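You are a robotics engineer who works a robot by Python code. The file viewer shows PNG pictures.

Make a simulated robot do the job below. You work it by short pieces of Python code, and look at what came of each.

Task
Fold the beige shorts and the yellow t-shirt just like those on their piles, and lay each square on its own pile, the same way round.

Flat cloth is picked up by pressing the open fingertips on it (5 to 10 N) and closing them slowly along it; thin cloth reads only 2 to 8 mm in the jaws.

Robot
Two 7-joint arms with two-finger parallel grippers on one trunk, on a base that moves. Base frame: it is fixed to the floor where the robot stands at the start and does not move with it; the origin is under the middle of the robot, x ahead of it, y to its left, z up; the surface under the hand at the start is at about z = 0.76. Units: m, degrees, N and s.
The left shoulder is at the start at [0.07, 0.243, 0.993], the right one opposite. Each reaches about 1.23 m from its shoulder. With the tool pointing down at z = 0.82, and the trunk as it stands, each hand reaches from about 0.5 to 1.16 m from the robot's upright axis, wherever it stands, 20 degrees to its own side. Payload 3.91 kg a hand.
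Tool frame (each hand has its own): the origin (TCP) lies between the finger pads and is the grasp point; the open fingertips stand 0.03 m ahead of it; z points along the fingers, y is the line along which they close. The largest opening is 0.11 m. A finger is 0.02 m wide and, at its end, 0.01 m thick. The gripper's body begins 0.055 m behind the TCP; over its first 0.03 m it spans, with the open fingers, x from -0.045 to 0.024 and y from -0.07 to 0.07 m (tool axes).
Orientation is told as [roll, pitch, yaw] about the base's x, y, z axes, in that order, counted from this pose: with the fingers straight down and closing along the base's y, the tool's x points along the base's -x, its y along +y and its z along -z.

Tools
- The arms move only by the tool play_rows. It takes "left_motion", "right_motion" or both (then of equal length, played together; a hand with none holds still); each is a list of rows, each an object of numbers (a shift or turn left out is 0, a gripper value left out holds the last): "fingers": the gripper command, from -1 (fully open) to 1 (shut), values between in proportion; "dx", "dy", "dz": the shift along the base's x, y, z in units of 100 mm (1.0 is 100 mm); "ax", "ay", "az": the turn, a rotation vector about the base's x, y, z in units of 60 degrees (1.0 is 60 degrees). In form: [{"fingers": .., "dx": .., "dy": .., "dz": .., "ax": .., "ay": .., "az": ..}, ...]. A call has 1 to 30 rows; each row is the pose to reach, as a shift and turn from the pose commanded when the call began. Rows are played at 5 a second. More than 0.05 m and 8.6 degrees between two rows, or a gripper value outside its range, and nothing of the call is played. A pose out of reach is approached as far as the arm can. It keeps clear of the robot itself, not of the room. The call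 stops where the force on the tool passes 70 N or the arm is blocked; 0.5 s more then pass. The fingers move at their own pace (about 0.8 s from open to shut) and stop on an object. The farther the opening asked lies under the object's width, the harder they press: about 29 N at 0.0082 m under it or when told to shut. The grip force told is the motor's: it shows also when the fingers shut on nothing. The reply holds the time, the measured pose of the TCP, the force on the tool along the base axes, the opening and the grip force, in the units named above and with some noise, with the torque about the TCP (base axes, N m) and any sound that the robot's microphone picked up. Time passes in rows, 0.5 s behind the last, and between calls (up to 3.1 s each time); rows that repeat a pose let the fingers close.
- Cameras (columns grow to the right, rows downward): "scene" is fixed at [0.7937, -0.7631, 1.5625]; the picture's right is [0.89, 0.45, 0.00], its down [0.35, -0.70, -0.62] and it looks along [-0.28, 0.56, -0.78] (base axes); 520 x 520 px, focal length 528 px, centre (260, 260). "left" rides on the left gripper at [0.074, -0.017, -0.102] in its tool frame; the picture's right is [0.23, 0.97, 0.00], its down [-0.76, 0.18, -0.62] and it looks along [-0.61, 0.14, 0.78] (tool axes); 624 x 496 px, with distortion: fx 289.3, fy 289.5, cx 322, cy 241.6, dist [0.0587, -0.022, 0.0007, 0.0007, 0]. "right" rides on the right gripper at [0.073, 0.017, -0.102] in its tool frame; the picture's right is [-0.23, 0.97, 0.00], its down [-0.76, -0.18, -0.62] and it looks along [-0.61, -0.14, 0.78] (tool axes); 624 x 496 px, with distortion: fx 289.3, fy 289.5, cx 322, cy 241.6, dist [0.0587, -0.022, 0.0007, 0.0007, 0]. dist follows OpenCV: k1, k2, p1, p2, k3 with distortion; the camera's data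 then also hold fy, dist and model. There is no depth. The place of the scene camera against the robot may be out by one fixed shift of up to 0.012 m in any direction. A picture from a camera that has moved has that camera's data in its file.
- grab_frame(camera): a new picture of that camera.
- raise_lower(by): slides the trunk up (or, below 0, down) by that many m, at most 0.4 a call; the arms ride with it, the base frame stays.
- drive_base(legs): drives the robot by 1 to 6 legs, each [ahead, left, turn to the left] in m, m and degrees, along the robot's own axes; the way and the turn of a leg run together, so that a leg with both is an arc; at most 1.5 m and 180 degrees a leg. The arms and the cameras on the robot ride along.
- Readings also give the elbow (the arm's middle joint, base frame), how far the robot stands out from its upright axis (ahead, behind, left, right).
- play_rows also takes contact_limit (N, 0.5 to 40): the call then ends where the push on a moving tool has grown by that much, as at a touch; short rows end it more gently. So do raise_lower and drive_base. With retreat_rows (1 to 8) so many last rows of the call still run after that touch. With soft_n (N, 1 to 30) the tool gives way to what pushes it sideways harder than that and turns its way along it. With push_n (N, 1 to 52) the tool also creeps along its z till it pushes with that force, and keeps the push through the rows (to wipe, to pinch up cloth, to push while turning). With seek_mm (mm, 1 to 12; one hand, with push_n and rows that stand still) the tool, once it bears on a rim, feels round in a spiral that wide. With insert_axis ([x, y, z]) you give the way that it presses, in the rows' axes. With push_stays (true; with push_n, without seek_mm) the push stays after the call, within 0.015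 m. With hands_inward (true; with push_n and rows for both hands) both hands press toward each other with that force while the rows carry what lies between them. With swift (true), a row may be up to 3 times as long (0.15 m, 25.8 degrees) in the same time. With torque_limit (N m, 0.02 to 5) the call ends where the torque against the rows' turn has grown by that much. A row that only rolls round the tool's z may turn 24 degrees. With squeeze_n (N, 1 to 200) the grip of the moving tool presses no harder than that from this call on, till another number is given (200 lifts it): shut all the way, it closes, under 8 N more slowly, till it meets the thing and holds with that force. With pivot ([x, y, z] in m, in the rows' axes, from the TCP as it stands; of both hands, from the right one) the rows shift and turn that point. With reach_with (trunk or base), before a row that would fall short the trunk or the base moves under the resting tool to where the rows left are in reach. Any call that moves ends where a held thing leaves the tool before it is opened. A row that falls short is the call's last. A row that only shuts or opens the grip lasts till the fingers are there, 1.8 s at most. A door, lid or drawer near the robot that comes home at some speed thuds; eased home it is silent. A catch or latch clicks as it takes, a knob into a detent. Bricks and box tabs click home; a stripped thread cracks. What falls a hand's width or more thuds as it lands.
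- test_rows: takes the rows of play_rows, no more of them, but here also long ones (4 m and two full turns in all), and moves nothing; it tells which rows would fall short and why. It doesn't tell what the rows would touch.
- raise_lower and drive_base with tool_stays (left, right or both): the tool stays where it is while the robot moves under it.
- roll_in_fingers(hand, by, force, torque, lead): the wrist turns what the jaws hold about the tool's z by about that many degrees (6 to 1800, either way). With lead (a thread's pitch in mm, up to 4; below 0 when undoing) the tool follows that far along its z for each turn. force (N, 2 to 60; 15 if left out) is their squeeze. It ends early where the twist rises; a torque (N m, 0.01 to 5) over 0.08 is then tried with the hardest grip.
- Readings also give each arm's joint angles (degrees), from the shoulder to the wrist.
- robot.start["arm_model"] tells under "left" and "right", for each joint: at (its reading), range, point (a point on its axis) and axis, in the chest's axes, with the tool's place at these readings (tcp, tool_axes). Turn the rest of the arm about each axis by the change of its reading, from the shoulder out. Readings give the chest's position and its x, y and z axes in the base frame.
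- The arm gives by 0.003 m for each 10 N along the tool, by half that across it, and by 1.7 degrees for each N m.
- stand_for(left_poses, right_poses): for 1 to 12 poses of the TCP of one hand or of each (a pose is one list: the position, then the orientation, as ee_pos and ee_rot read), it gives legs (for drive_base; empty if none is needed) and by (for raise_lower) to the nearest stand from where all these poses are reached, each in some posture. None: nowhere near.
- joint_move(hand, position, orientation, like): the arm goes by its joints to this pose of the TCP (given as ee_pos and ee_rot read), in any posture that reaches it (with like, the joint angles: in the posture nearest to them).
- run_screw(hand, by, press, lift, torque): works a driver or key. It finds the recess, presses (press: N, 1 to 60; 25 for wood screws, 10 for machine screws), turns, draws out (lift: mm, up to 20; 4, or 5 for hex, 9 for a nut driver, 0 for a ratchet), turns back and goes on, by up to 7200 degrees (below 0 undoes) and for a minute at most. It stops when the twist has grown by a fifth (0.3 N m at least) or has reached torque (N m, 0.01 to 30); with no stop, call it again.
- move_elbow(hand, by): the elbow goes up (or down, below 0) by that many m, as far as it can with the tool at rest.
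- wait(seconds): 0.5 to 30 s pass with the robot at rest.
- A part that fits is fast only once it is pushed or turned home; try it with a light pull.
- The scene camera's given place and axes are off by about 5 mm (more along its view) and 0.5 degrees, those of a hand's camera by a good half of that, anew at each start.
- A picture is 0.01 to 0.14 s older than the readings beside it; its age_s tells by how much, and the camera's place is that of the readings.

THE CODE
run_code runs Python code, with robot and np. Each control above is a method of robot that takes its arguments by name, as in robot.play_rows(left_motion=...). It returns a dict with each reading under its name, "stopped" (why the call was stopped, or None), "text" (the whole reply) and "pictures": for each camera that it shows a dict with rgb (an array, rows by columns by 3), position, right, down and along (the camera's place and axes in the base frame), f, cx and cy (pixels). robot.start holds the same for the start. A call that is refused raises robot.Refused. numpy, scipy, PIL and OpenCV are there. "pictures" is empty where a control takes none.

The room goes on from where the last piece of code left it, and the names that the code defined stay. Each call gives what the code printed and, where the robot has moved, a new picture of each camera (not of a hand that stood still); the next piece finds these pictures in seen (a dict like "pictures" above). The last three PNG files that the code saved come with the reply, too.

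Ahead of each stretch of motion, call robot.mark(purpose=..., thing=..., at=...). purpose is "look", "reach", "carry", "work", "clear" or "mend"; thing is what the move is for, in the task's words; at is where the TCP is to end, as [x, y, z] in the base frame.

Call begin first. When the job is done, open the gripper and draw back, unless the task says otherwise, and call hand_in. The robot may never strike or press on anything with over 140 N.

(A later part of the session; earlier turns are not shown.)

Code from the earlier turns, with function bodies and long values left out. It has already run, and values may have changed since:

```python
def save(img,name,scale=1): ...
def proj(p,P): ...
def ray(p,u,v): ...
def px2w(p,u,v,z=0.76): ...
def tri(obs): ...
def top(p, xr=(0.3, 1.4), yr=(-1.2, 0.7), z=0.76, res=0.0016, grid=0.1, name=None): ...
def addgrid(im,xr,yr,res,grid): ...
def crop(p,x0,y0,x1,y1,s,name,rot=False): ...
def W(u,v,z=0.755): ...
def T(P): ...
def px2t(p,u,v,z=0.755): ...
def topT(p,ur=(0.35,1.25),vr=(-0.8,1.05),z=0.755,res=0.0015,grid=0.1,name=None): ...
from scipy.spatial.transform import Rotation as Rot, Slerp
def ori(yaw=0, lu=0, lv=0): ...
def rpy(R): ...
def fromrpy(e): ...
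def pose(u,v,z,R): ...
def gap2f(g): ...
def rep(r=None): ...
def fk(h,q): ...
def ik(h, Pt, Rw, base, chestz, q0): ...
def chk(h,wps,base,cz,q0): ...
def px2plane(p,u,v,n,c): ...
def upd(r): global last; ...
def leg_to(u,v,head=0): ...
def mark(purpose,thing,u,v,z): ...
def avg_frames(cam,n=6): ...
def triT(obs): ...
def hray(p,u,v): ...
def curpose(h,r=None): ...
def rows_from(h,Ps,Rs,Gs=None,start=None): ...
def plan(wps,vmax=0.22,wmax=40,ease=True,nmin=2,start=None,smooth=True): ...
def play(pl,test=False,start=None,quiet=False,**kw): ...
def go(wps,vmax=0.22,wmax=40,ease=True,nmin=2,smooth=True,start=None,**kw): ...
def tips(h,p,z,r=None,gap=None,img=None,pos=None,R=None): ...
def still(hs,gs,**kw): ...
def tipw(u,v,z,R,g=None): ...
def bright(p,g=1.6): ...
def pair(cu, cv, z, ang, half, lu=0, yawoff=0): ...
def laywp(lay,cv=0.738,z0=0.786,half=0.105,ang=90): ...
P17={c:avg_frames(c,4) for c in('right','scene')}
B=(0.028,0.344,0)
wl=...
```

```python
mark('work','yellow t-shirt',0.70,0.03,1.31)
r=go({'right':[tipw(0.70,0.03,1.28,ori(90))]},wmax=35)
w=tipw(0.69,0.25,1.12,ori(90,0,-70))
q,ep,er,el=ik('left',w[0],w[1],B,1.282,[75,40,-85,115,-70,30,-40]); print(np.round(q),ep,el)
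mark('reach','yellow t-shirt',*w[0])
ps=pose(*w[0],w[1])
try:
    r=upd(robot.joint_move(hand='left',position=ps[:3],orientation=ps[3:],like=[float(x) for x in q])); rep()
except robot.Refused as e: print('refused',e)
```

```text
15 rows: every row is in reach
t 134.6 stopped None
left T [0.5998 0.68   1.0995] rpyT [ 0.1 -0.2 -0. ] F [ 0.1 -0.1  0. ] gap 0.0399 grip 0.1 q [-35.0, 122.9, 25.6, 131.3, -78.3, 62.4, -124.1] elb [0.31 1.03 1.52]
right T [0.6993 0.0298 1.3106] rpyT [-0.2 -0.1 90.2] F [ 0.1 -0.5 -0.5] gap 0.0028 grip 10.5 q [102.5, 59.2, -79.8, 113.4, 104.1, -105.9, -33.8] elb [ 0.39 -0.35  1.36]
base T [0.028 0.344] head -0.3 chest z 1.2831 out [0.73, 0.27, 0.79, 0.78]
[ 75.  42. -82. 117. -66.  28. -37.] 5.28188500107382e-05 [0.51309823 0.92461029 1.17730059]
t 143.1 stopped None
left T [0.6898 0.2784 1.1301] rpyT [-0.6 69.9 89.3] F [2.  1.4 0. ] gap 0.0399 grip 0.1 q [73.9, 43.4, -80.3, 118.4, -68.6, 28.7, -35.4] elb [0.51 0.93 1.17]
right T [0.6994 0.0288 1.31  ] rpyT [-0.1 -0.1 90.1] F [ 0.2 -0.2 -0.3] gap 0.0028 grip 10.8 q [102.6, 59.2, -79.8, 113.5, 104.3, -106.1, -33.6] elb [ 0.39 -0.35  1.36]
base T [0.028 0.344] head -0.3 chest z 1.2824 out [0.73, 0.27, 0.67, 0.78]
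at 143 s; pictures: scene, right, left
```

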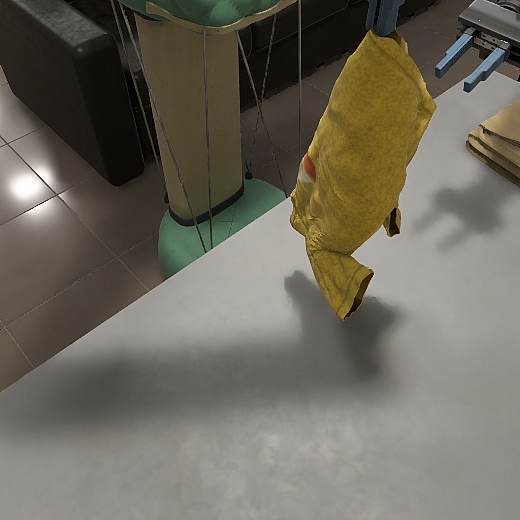

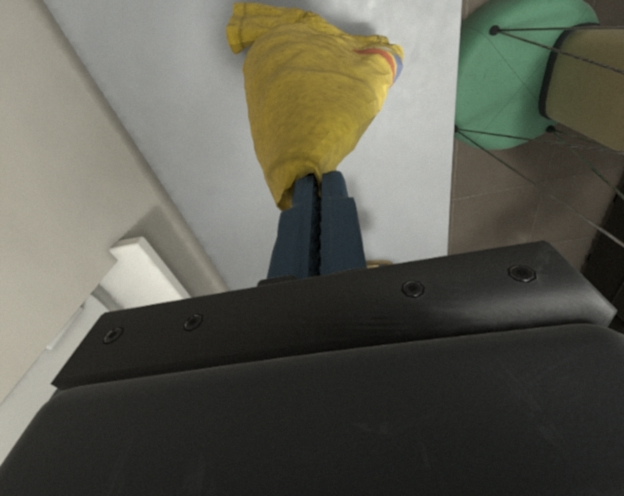

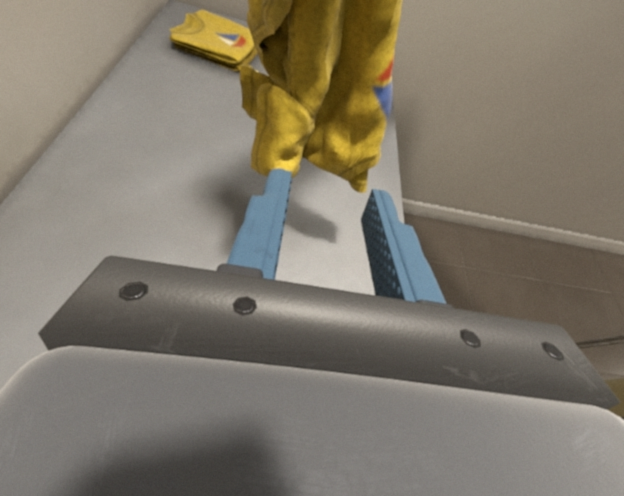

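```python
P18={c:avg_frames(c,3) for c in('right','scene','left')}
crop(bright(P18['scene'],1.4),270,10,510,330,3.6,'a.png')
crop(bright(P18['left'],1.3),200,0,440,220,4,'b.png')
def movecam(p,pa,Ra,pb,Rb):
    # camera p that saw an object held at pose a, expressed as if the object were at pose b
    D=Rb*Ra.inv(); q=dict(p); q['position']=W(*pb)+D.apply(np.asarray(p['position'])-W(*pa))
    for k in('right','down','along'): q[k]=D.apply(np.asarray(p[k]))
    return q
Sa=movecam(P17['scene'],(0.7507,-0.0603,1.3098),ori(0),(0.6994,0.0288,1.31),ori(90))
for b in[(436,106),(425,80),(420,145)]:
    print(b,triT([(Sa,377.9,246.6),(P18['scene'],*b)]), triT([(Sa,395,144),(P18['scene'],*b)]))
```

```text
(436, 106) (array([0.748 , 0.119 , 1.1574]), [[3.2, -3.8], [1.9, 3.5]]) (array([0.7392, 0.0811, 1.2185]), [[-27.6, 30.6], [-9.9, -31.2]])
(425, 80) (array([0.7367, 0.1201, 1.1714]), [[13.9, -18.2], [8.9, 15.7]]) (array([0.7251, 0.0833, 1.2272]), [[-14.8, 18.1], [-5.9, -17.6]])
(420, 145) (array([0.7366, 0.1041, 1.1154]), [[-7.7, 8.2], [-4.1, -8.1]]) (array([0.732 , 0.0636, 1.1889]), [[-40.8, 40.5], [-13.7, -44.9]])
at 143 s; pictures: a.png, b.png
```

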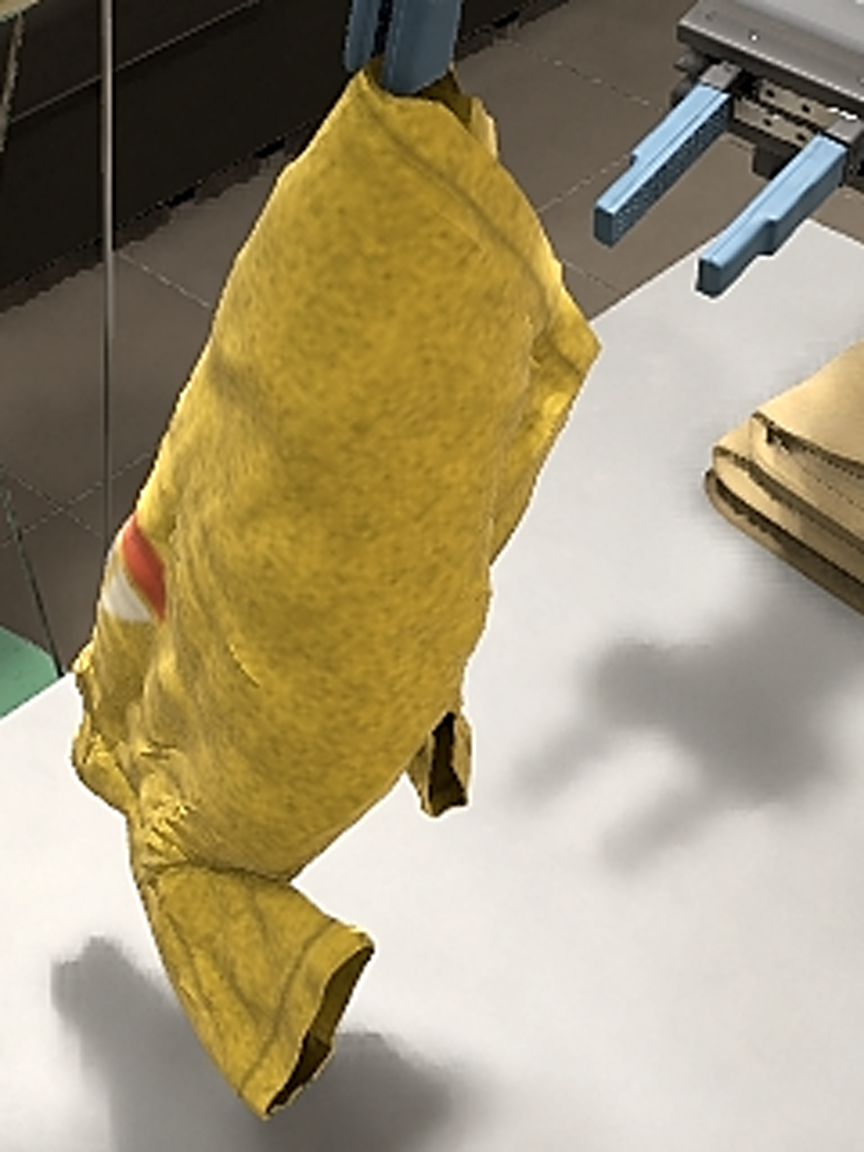

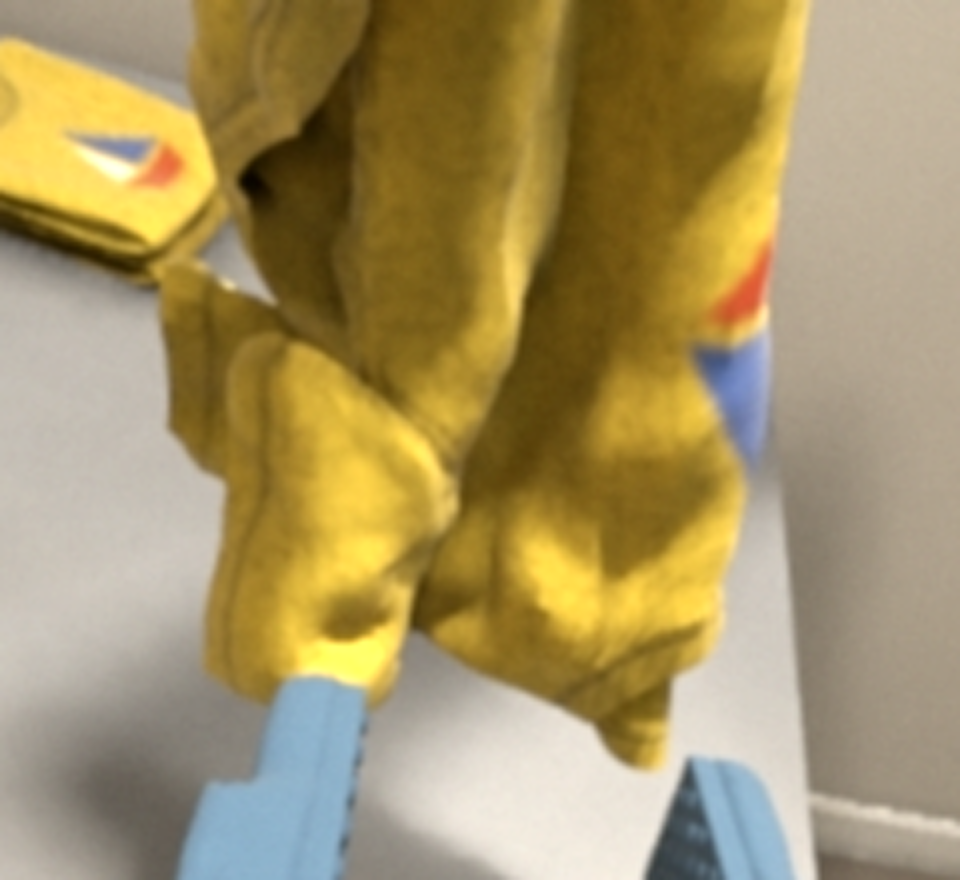

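```python
L_=P18['left']
for b in[(261,45),(255,42),(275,33),(290,10)]:
    print(b,triT([(L_,*b),(P18['scene'],436,106)]))
print(proj(L_,W(0.748,0.119,1.157)),proj(L_,W(0.742,0.112,1.14)))
# epipolar curve of the scene point in the left picture
o,d=ray(P18['scene'],436,106); im=bright(L_,1.3)['rgb'].copy()
for t in np.arange(0.6,0.9,0.02):
    X=o+d*t; uv=proj(L_,X); print(np.round(T(X),3),np.round(uv))
crop(bright(P18['left'],1.7),230,0,330,90,10,'b.png')
crop(bright(P18['scene'],1.5),380,20,460,180,7,'a.png')
```

```text
(261, 45) (array([0.7343, 0.1519, 1.1364]), [[9.1, -1.3], [3.7, 2.1]])
(255, 42) (array([0.7365, 0.151 , 1.1372]), [[11.8, -1.5], [4.9, 2.6]])
(275, 33) (array([0.7317, 0.1463, 1.1406]), [[1.1, -0.2], [0.5, 0.3]])
(290, 10) (array([0.7303, 0.137 , 1.1483]), [[-8.2, 1.7], [-3.1, -2.3]])
[258.29037106 -27.30844876] [268.73897152   4.42512632]
[0.793 0.018 1.234] [  nan -251.]
[0.786 0.033 1.223] [  nan -231.]
[0.779 0.048 1.212] [  nan -204.]
[0.771 0.063 1.201] [ 239. -171.]
[0.764 0.078 1.19 ] [ 246. -135.]
[0.757 0.093 1.179] [253. -97.]
[0.749 0.108 1.168] [260. -60.]
[0.742 0.123 1.157] [267. -22.]
[0.735 0.138 1.146] [274.  14.]
[0.727 0.154 1.135] [281.  50.]
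[0.72  0.169 1.124] [287.  84.]
[0.713 0.184 1.114] [293. 117.]
[0.706 0.199 1.103] [299. 149.]
[0.698 0.214 1.092] [305. 179.]
[0.691 0.229 1.081] [311. 209.]
[0.684 0.244 1.07 ] [316. 238.]
at 143 s; pictures: b.png, a.png
```

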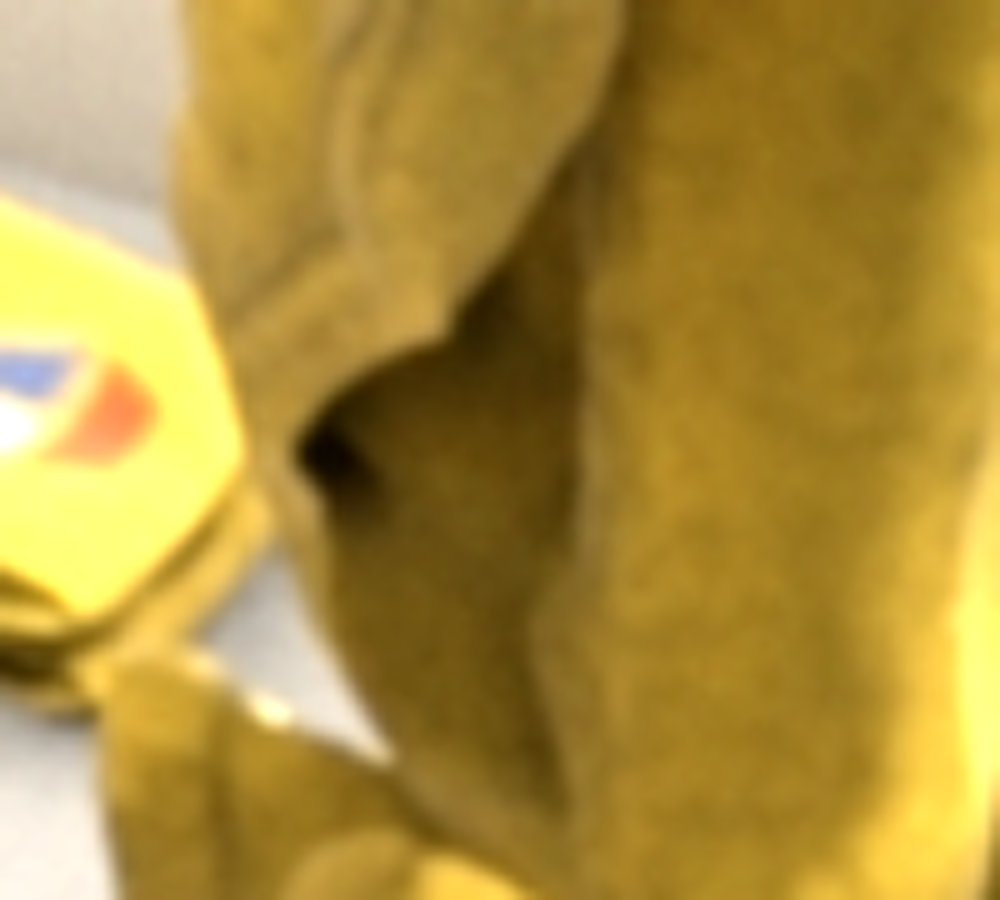

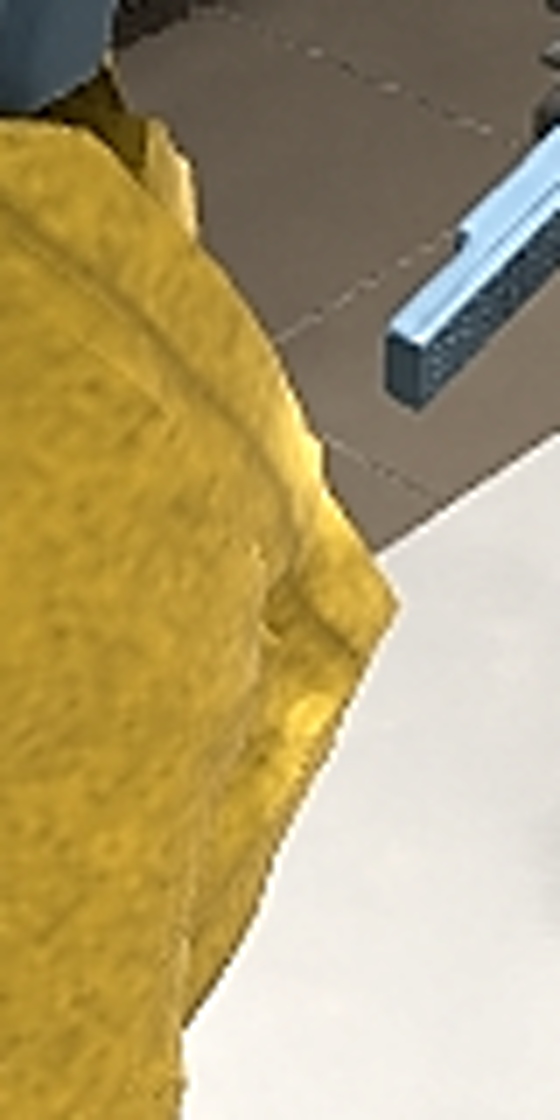

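```python
w=tipw(0.735,0.165,1.175,ori(90,0,-50),0.06)
mark('reach','yellow t-shirt',*w[0])
r=go({'left':[tipw(0.725,0.21,1.175,ori(90,0,-57),0.06),w]},vmax=0.12)
P19={c:avg_frames(c,3) for c in('scene','left')}
crop(bright(P19['left'],1.4),180,40,480,300,3.6,'b.png')
crop(bright(P19['scene'],1.5),360,0,520,180,6,'a.png')
```

```text
8 rows: every row is in reach
t 145.2 stopped None
left T [0.735  0.1875 1.1944] rpyT [ 0.4 50.2 90.7] F [1.1 1.1 0. ] gap 0.0602 grip 0.1 q [91.9, 29.9, -88.1, 108.3, -75.7, 42.9, -15.9] elb [0.59 0.82 1.3 ]
right T [0.6995 0.0293 1.3102] rpyT [-0.1 -0.1 90.1] F [ 0.4 -0.2 -0.5] gap 0.0028 grip 10.7 q [102.5, 59.1, -79.9, 113.8, 104.1, -105.9, -33.3] elb [ 0.39 -0.35  1.36]
base T [0.028 0.344] head -0.3 chest z 1.2851 out [0.76, 0.27, 0.55, 0.78]
at 145 s; pictures: scene, left, b.png, a.png
```

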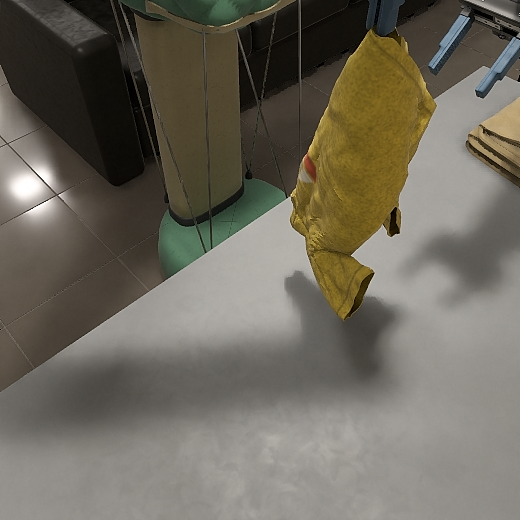

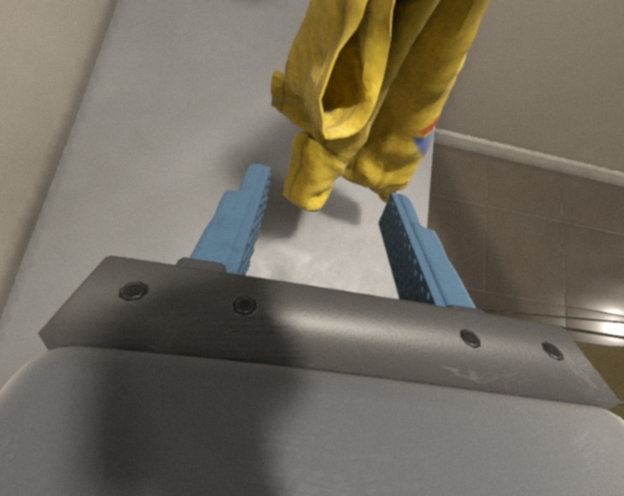

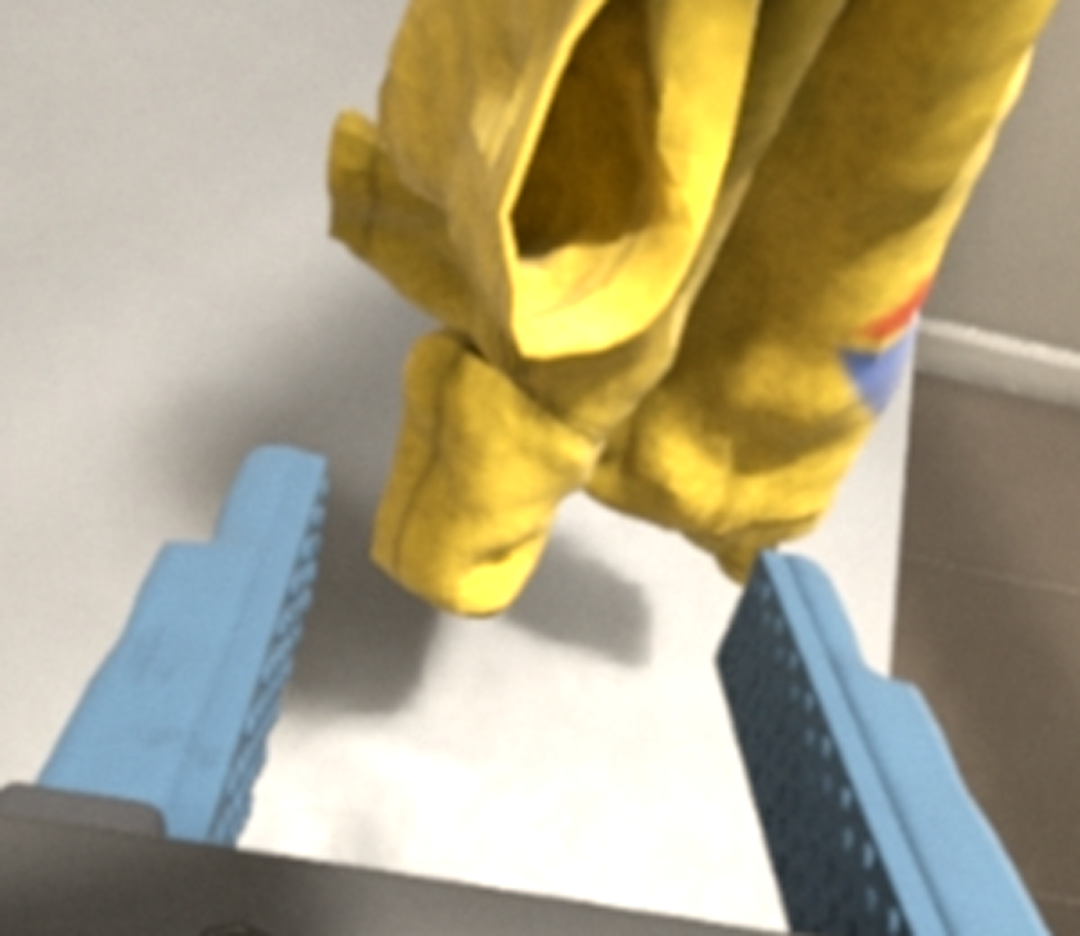

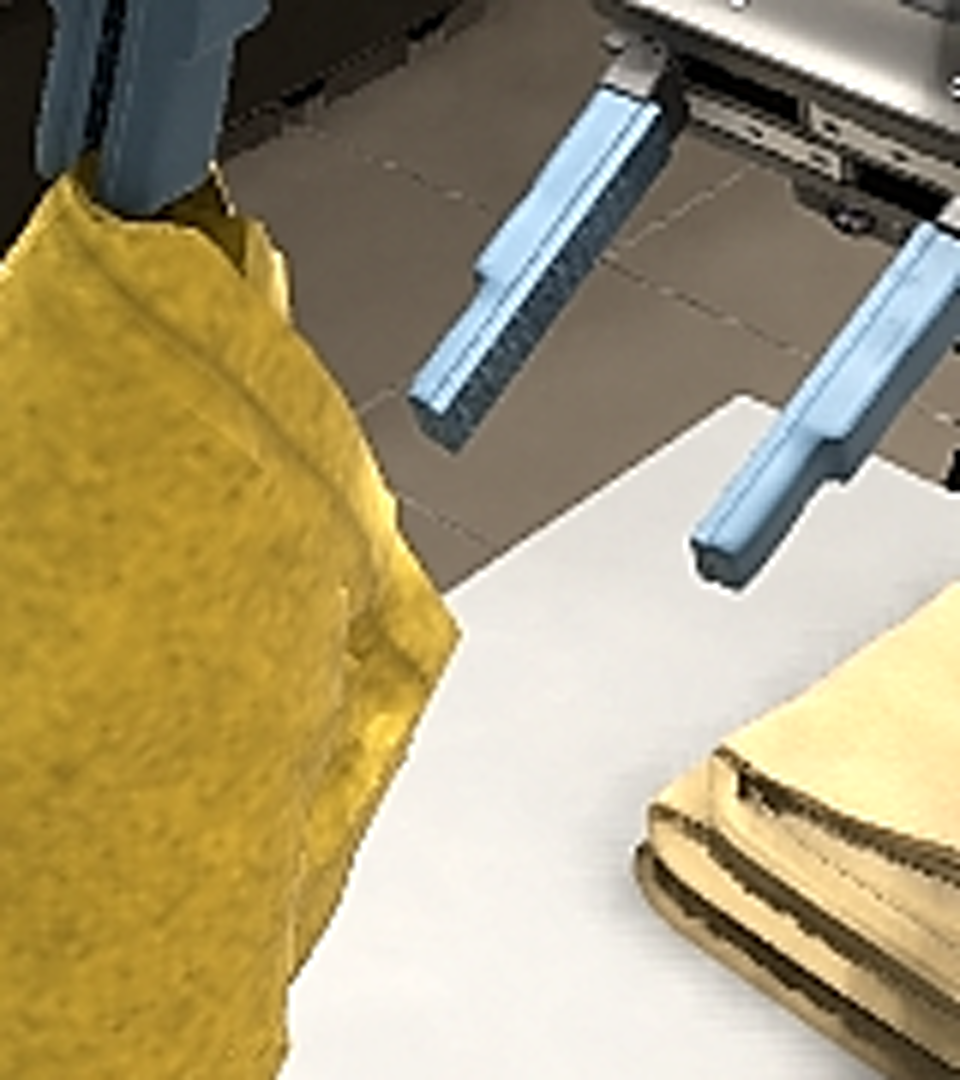

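```python
print(triT([(P19['left'],324.4,139.2),(P19['scene'],436.7,105.5)]))
print(triT([(P19['left'],324.4,139.2),(P18['left'],275,33)]))
print(triT([(P19['left'],320,100),(P19['scene'],425.7,83.5)]))
X,_=tri([(P19['left'],324.4,139.2),(P19['scene'],436.7,105.5)])
ax=ori(90,0,-50).apply([0,0,1.])
for a,b in[(360,130),(376,100),(390,20),(335,55)]: print(np.round(T(px2plane(P19['left'],a,b,ax,ax@X)),3))
```

```text
(array([0.74  , 0.1232, 1.1588]), [[-4.5, 0.7], [-1.8, -1.1]])
(array([0.7361, 0.0983, 1.1188]), [[-3.3, 0.3], [3.2, -0.4]])
(array([0.736 , 0.1128, 1.1858]), [[19.4, -4.0], [7.2, 4.3]])
[0.718 0.116 1.167]
[0.715 0.105 1.18 ]
[0.721 0.083 1.206]
[0.742 0.096 1.192]
at 145 s; pictures: none, as the robot has not moved
```

```python
w=tipw(0.732,0.098,1.156,ori(90,0,-52))
mark('reach','yellow t-shirt',*w[0])
r=go({'left':[tipw(0.733,0.130,1.177,ori(90,0,-52)),w]},vmax=0.08,quiet=True)
Pa=avg_frames('left',2)
if r:
    r=still(['left'],[0.0],squeeze_n=12); rep()
Pb=avg_frames('left',2)
save(np.hstack([Pa['rgb'][20:300,200:460],Pb['rgb'][20:300,200:460]]),'a.png',2.3)
```

```text
7 rows: every row is in reach
t 150.1 stopped None
left T [0.732  0.1218 1.1739] rpyT [ 0.1 51.8 89.7] F [1.6 0.7 0. ] gap 0.0024 grip 28.8 q [91.9, 23.5, -90.0, 104.9, -77.9, 39.0, -13.7] elb [0.61 0.76 1.3 ]
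right T [0.6994 0.0289 1.31  ] rpyT [-0.1 -0.1 90.1] F [-0.  -0.2 -0.4] gap 0.0028 grip 10.6 q [103.6, 58.9, -80.3, 113.4, 104.8, -106.2, -33.4] elb [ 0.39 -0.35  1.36]
base T [0.028 0.344] head -0.3 chest z 1.2771 out [0.76, 0.27, 0.49, 0.78]
at 150 s; pictures: scene, left, a.png
```

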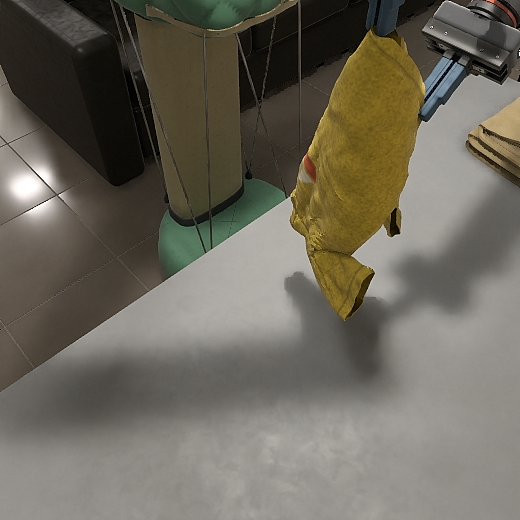

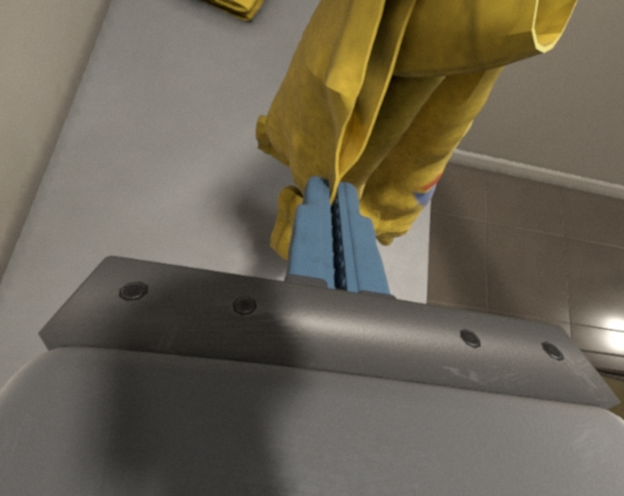

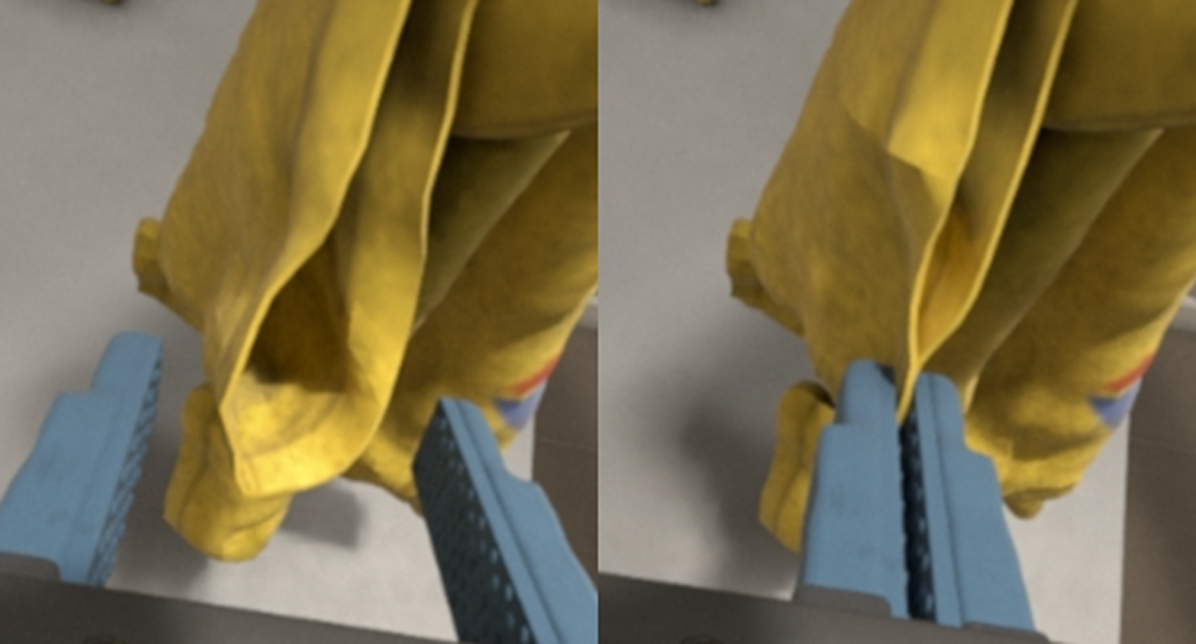

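```python
mark('work','yellow t-shirt',0.732,0.11,1.30)
wp={'left':[tipw(0.732,0.115,1.21,ori(90,0,-35)),tipw(0.732,0.11,1.27,ori(90,0,-5)),tipw(0.732,0.11,1.275,ori(90,0,0))],
    'right':[tipw(0.707,-0.03,1.24,ori(90,0,22)),tipw(0.715,-0.005,1.165,ori(90,0,48)),tipw(0.715,-0.003,1.16,ori(90,0,50))]}
r=go(wp,vmax=0.12)
if r:
    mark('clear','yellow t-shirt',0.72,-0.14,1.2)
    r=still(['right'],[0.06])
    r=go({'right':[tipw(0.72,-0.12,1.19,ori(90,0,50),0.06)]},vmax=0.15)
```

```text
10 rows: every row is in reach
t 152.7 stopped None
left T [0.7316 0.1099 1.3055] rpyT [-0.5  0.1 90. ] F [-0.3 -1.1 -2.2] gap 0.0028 grip 12.2 q [116.0, 6.1, -97.4, 87.2, -65.0, 86.7, -10.8] elb [0.59 0.6  1.51]
right T [ 0.7154 -0.0252  1.18  ] rpyT [ -0.3 -50.2  90.3] F [0.2 1.8 1.8] gap 0.0028 grip 10.7 q [81.0, 74.6, -75.8, 109.5, 132.1, -68.5, -62.4] elb [ 0.27 -0.41  1.26]
base T [0.028 0.344] head -0.3 chest z 1.278 out [0.76, 0.27, 0.33, 0.85]
6 rows: every row is in reach
t 156.0 stopped None
left T [0.7321 0.1094 1.3056] rpyT [-0.3  0.1 90. ] F [-0.1 -0.  -0.9] gap 0.0028 grip 12.6 q [115.9, 6.1, -97.3, 87.0, -64.8, 86.8, -11.0] elb [0.59 0.6  1.51]
right T [ 0.7201 -0.1431  1.2094] rpyT [ -0.1 -49.7  90.1] F [0.4 0.1 0.1] gap 0.0602 grip 0.1 q [82.8, 78.8, -74.7, 100.5, 136.0, -79.5, -70.1] elb [ 0.23 -0.42  1.27]
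base T [0.028 0.344] head -0.3 chest z 1.2772 out [0.76, 0.27, 0.33, 0.85]
at 156 s; pictures: scene, right, left
```

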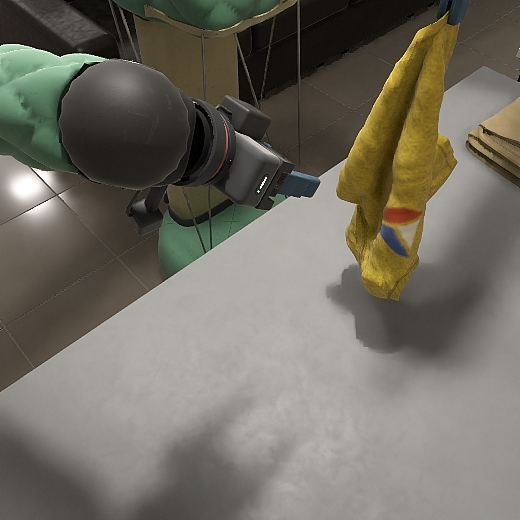

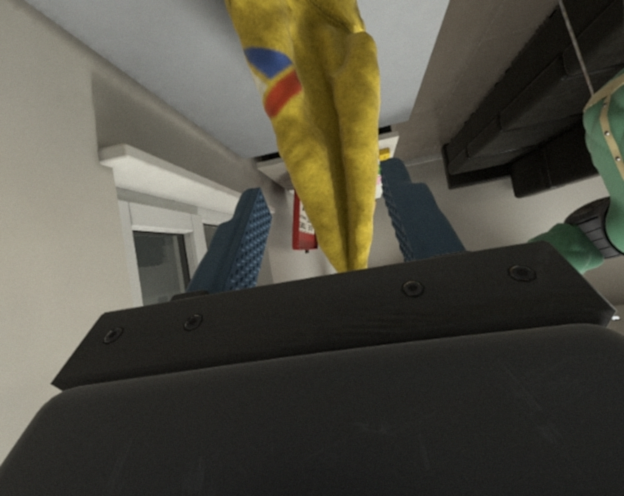

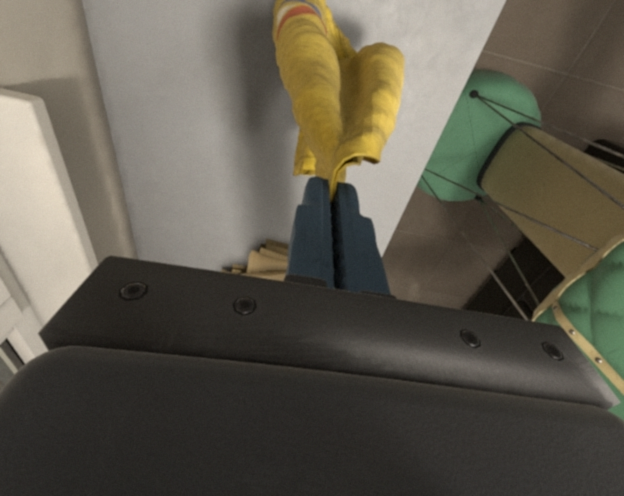

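```python
P20={c:avg_frames(c,3) for c in('scene','left','right')}
crop(bright(P20['left'],1.3),250,0,430,220,5,'b.png')
crop(bright(P20['scene'],1.45),310,0,490,320,3.6,'a.png')
crop(bright(P20['right'],1.7),210,0,410,280,4,'c.png')
```

```text
at 157 s; pictures: b.png, a.png, c.png
```

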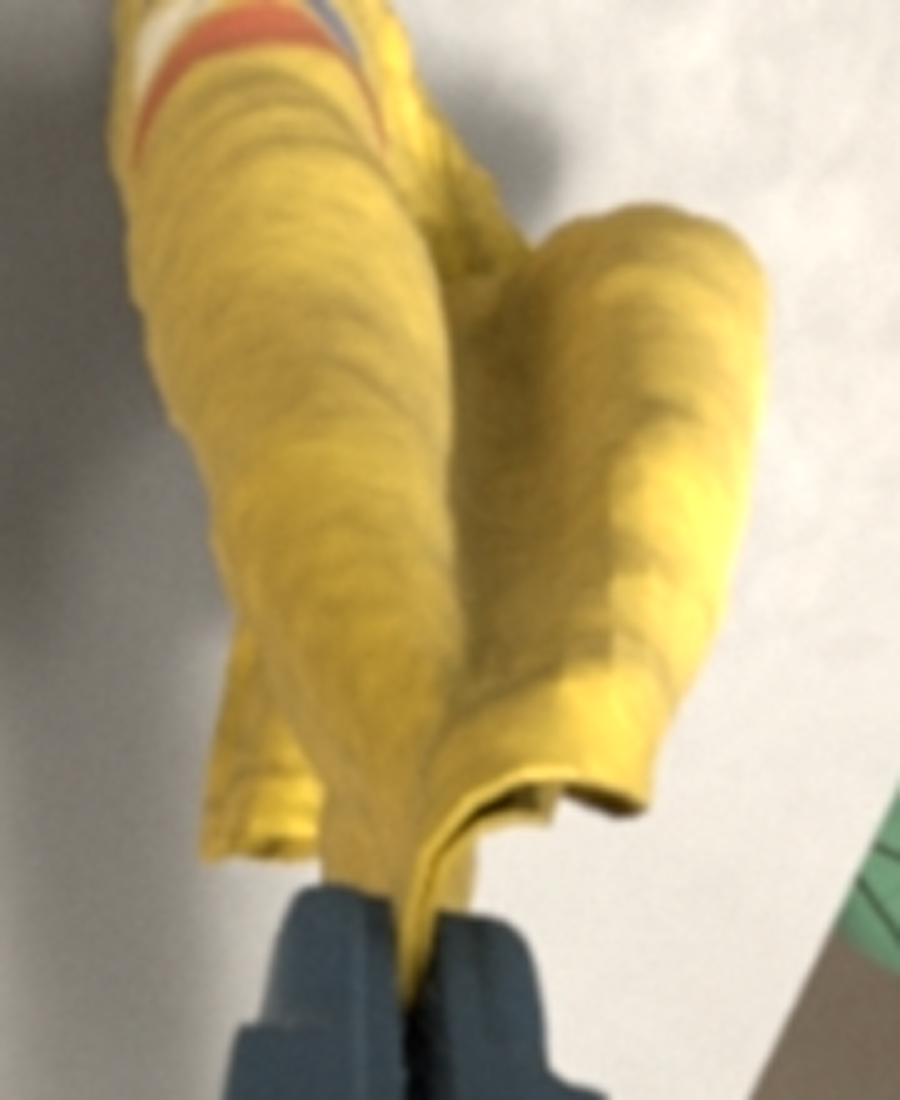

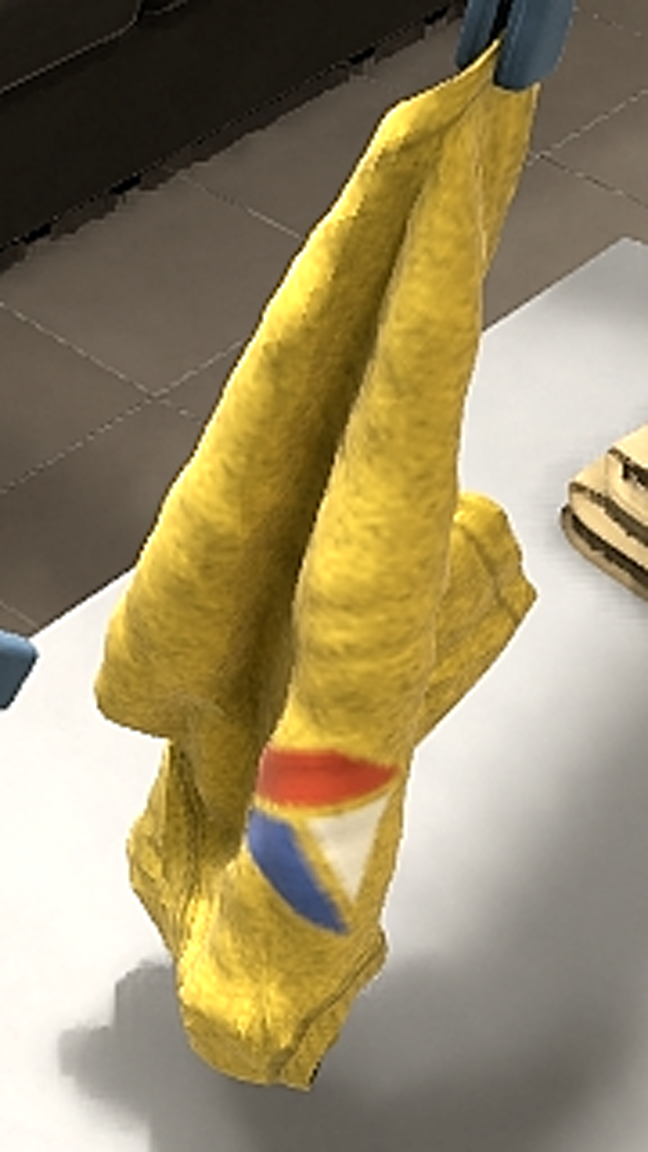

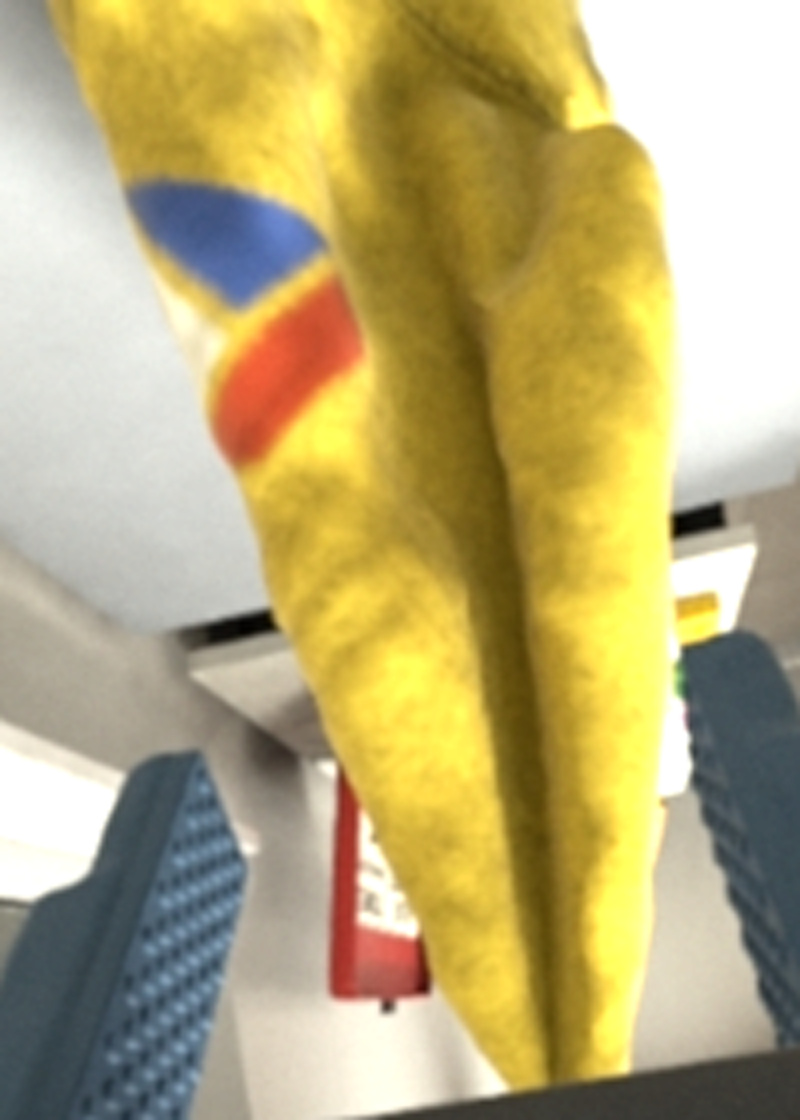

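```python
pL,RL=curpose('left')
for z in(1.10,1.06): print(px2t(P20['left'],360,164,z))
c1=px2t(P20['left'],360,164,1.065)
G=np.array([0.80,0.12,1.305])
c1n=G+Rot.from_euler('z',135,degrees=True).apply(c1-pL); print(c1n)
def orid(yaw,lean):
    # fingers lean by 'lean' toward the tool's -x side (away from the camera) for lean>0
    return ori(yaw)*Rot.from_euler('y',-lean,degrees=True)
Rr=orid(45,55); print(np.round(T(Rr.apply([0,0,1.])),2),np.round(T(Rr.apply([1.,0,0])),2))
tp=c1n-T(Rr.apply([0,0,1.]))*0.12
wp={'left':[(G,ori(225))],'right':[tipw(*tp,Rr,0.06)]}
print(wp['right'][0][0])
mark('reach','yellow t-shirt',*wp['right'][0][0])
r=go(wp,wmax=38)
```

```text
[0.67863298 0.15709198 1.1       ]
[0.66957615 0.17274069 1.06      ]
[0.79999053 0.03317098 1.0644    ]
[ 0.58  0.58 -0.57] [-0.41 -0.41 -0.82]
(np.float64(0.7131063316138678), np.float64(-0.05371321701374267), np.float64(1.1504364654526567))
20 rows: every row is in reach
t 161.3 stopped None
left T [0.8002 0.1199 1.3052] rpyT [-2.000e-01  1.000e-01 -1.351e+02] F [-0.1  0.2 -0.7] gap 0.0028 grip 12.9 q [126.9, 0.6, -117.1, 77.9, -47.4, 76.8, 108.2] elb [0.54 0.56 1.59]
right T [ 0.7126 -0.0538  1.1509] rpyT [ -0.3 -55.   45.2] F [ 0.2 -0.2  0.4] gap 0.0602 grip 0.1 q [78.1, 85.0, -78.8, 123.7, 97.7, -35.3, -11.8] elb [ 0.18 -0.44  1.27]
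base T [0.028 0.344] head -0.3 chest z 1.278 out [0.83, 0.27, 0.32, 0.87]
at 161 s; pictures: scene, right, left
```

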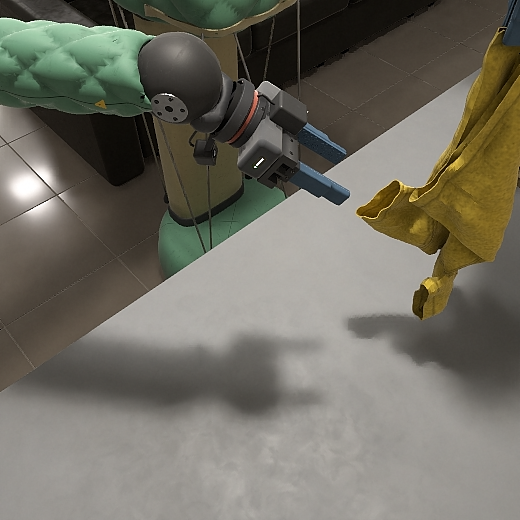

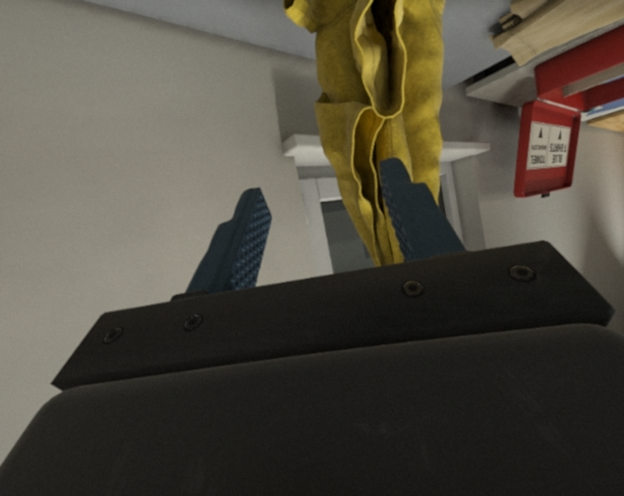

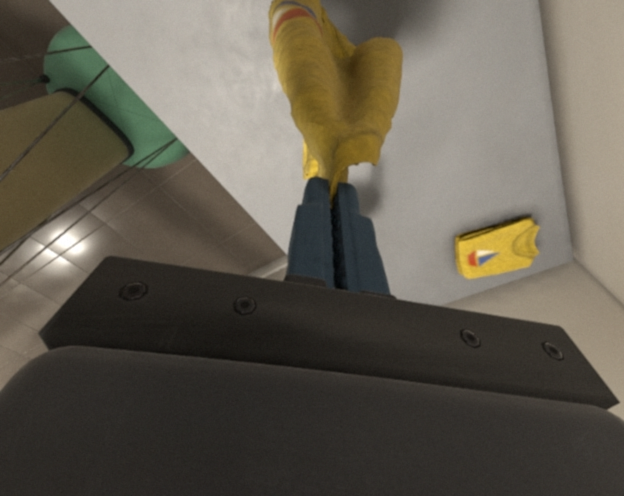

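```python
P21={c:avg_frames(c,3) for c in('scene','left','right')}
crop(bright(P21['scene'],1.45),340,10,520,330,3.6,'a.png')
crop(bright(P21['right'],2.0),270,0,470,280,4,'c.png')
for a in[(411,198),(425,192),(357,212),(395,181)]:
  for b in[(367,107),(378,118),(387,117),(317,101)]:
    X,e=triT([(P21['scene'],*a),(P21['right'],*b)])
    if np.abs(e).max()<7: print(a,b,X,e)
```

```text
(411, 198) (367, 107) [0.7754 0.0635 1.0581] [[0.2, -0.5], [-0.7, -0.6]]
(411, 198) (378, 118) [0.7735 0.0663 1.0637] [[1.2, -5.2], [-6.6, -5.5]]
(425, 192) (367, 107) [0.7845 0.0801 1.0566] [[-1.1, 3.9], [4.5, 4.2]]
(425, 192) (378, 118) [0.7827 0.0836 1.0622] [[0.3, -1.0], [-1.2, -1.1]]
(425, 192) (387, 117) [0.7797 0.0894 1.0603] [[0.7, -3.1], [-3.7, -3.1]]
(357, 212) (317, 101) [ 0.748  -0.0164  1.0717] [[1.4, -3.4], [-6.3, -5.5]]
(395, 181) (378, 118) [0.753  0.0497 1.079 ] [[-0.3, 1.5], [2.0, 1.7]]
(395, 181) (387, 117) [0.7504 0.0544 1.0775] [[0.1, -0.3], [-0.5, -0.4]]
at 162 s; pictures: a.png, c.png
```

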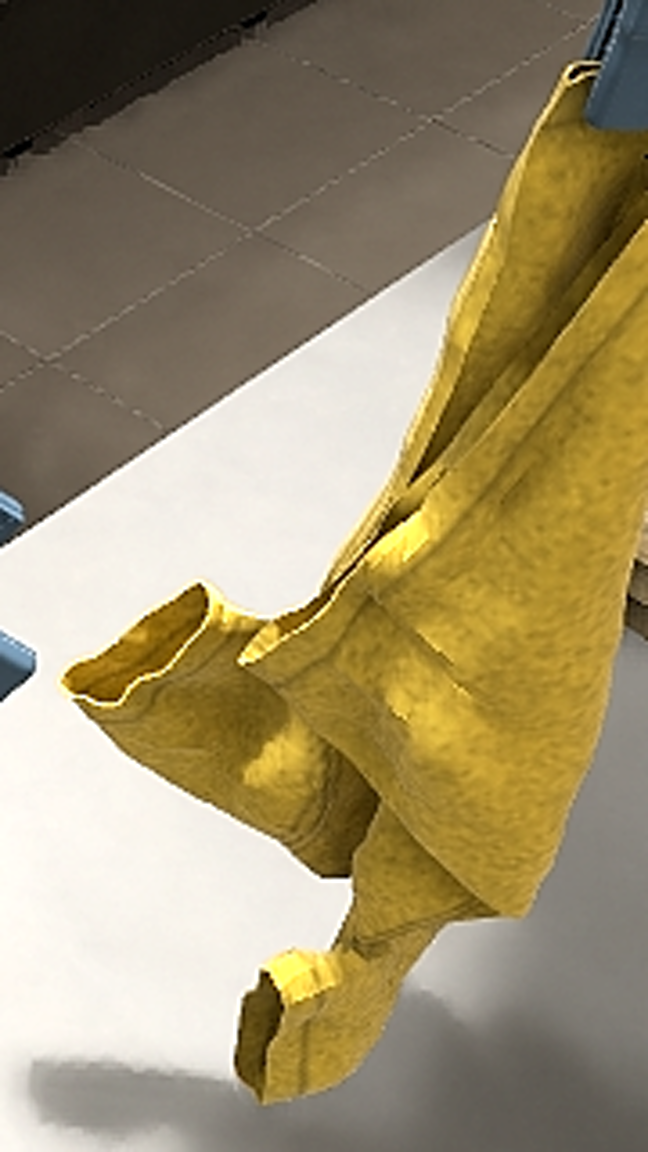

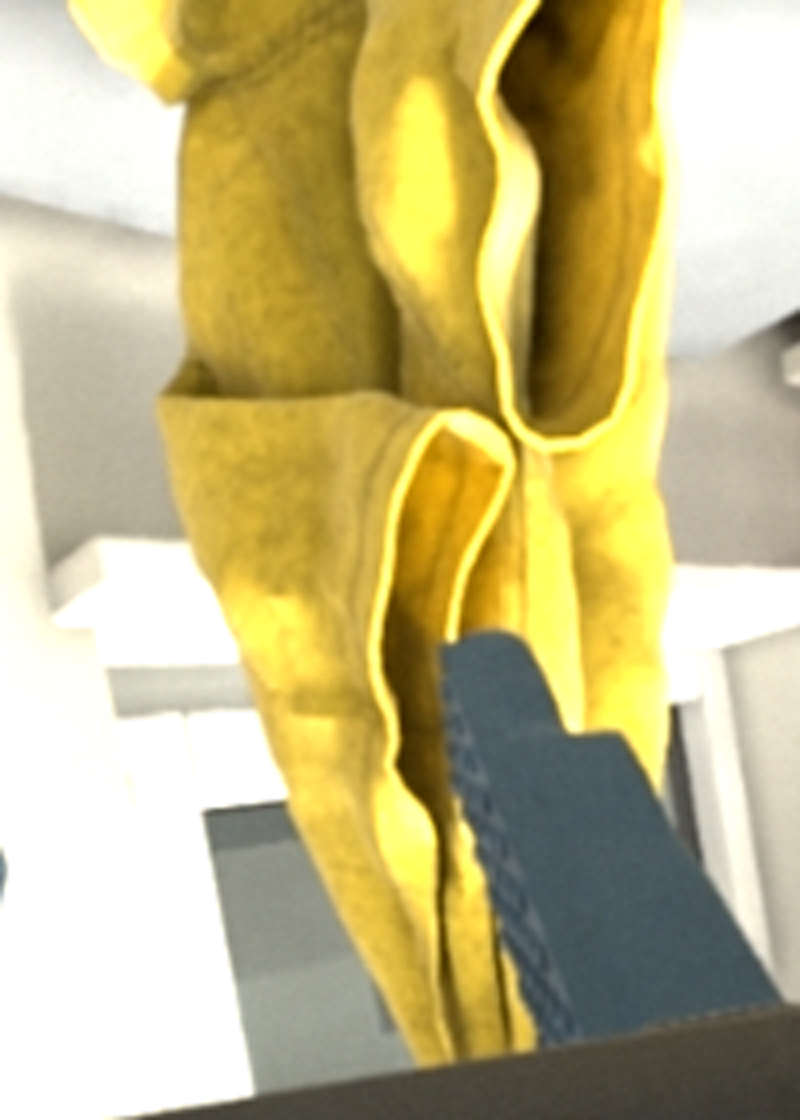

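```python
P22={c:avg_frames(c,2) for c in('scene','right')}
crop(bright(P22['scene'],1.45),340,120,500,280,6,'a.png')
crop(bright(P22['right'],1.9),290,0,460,220,5,'c.png')
```

```text
at 162 s; pictures: a.png, c.png
```

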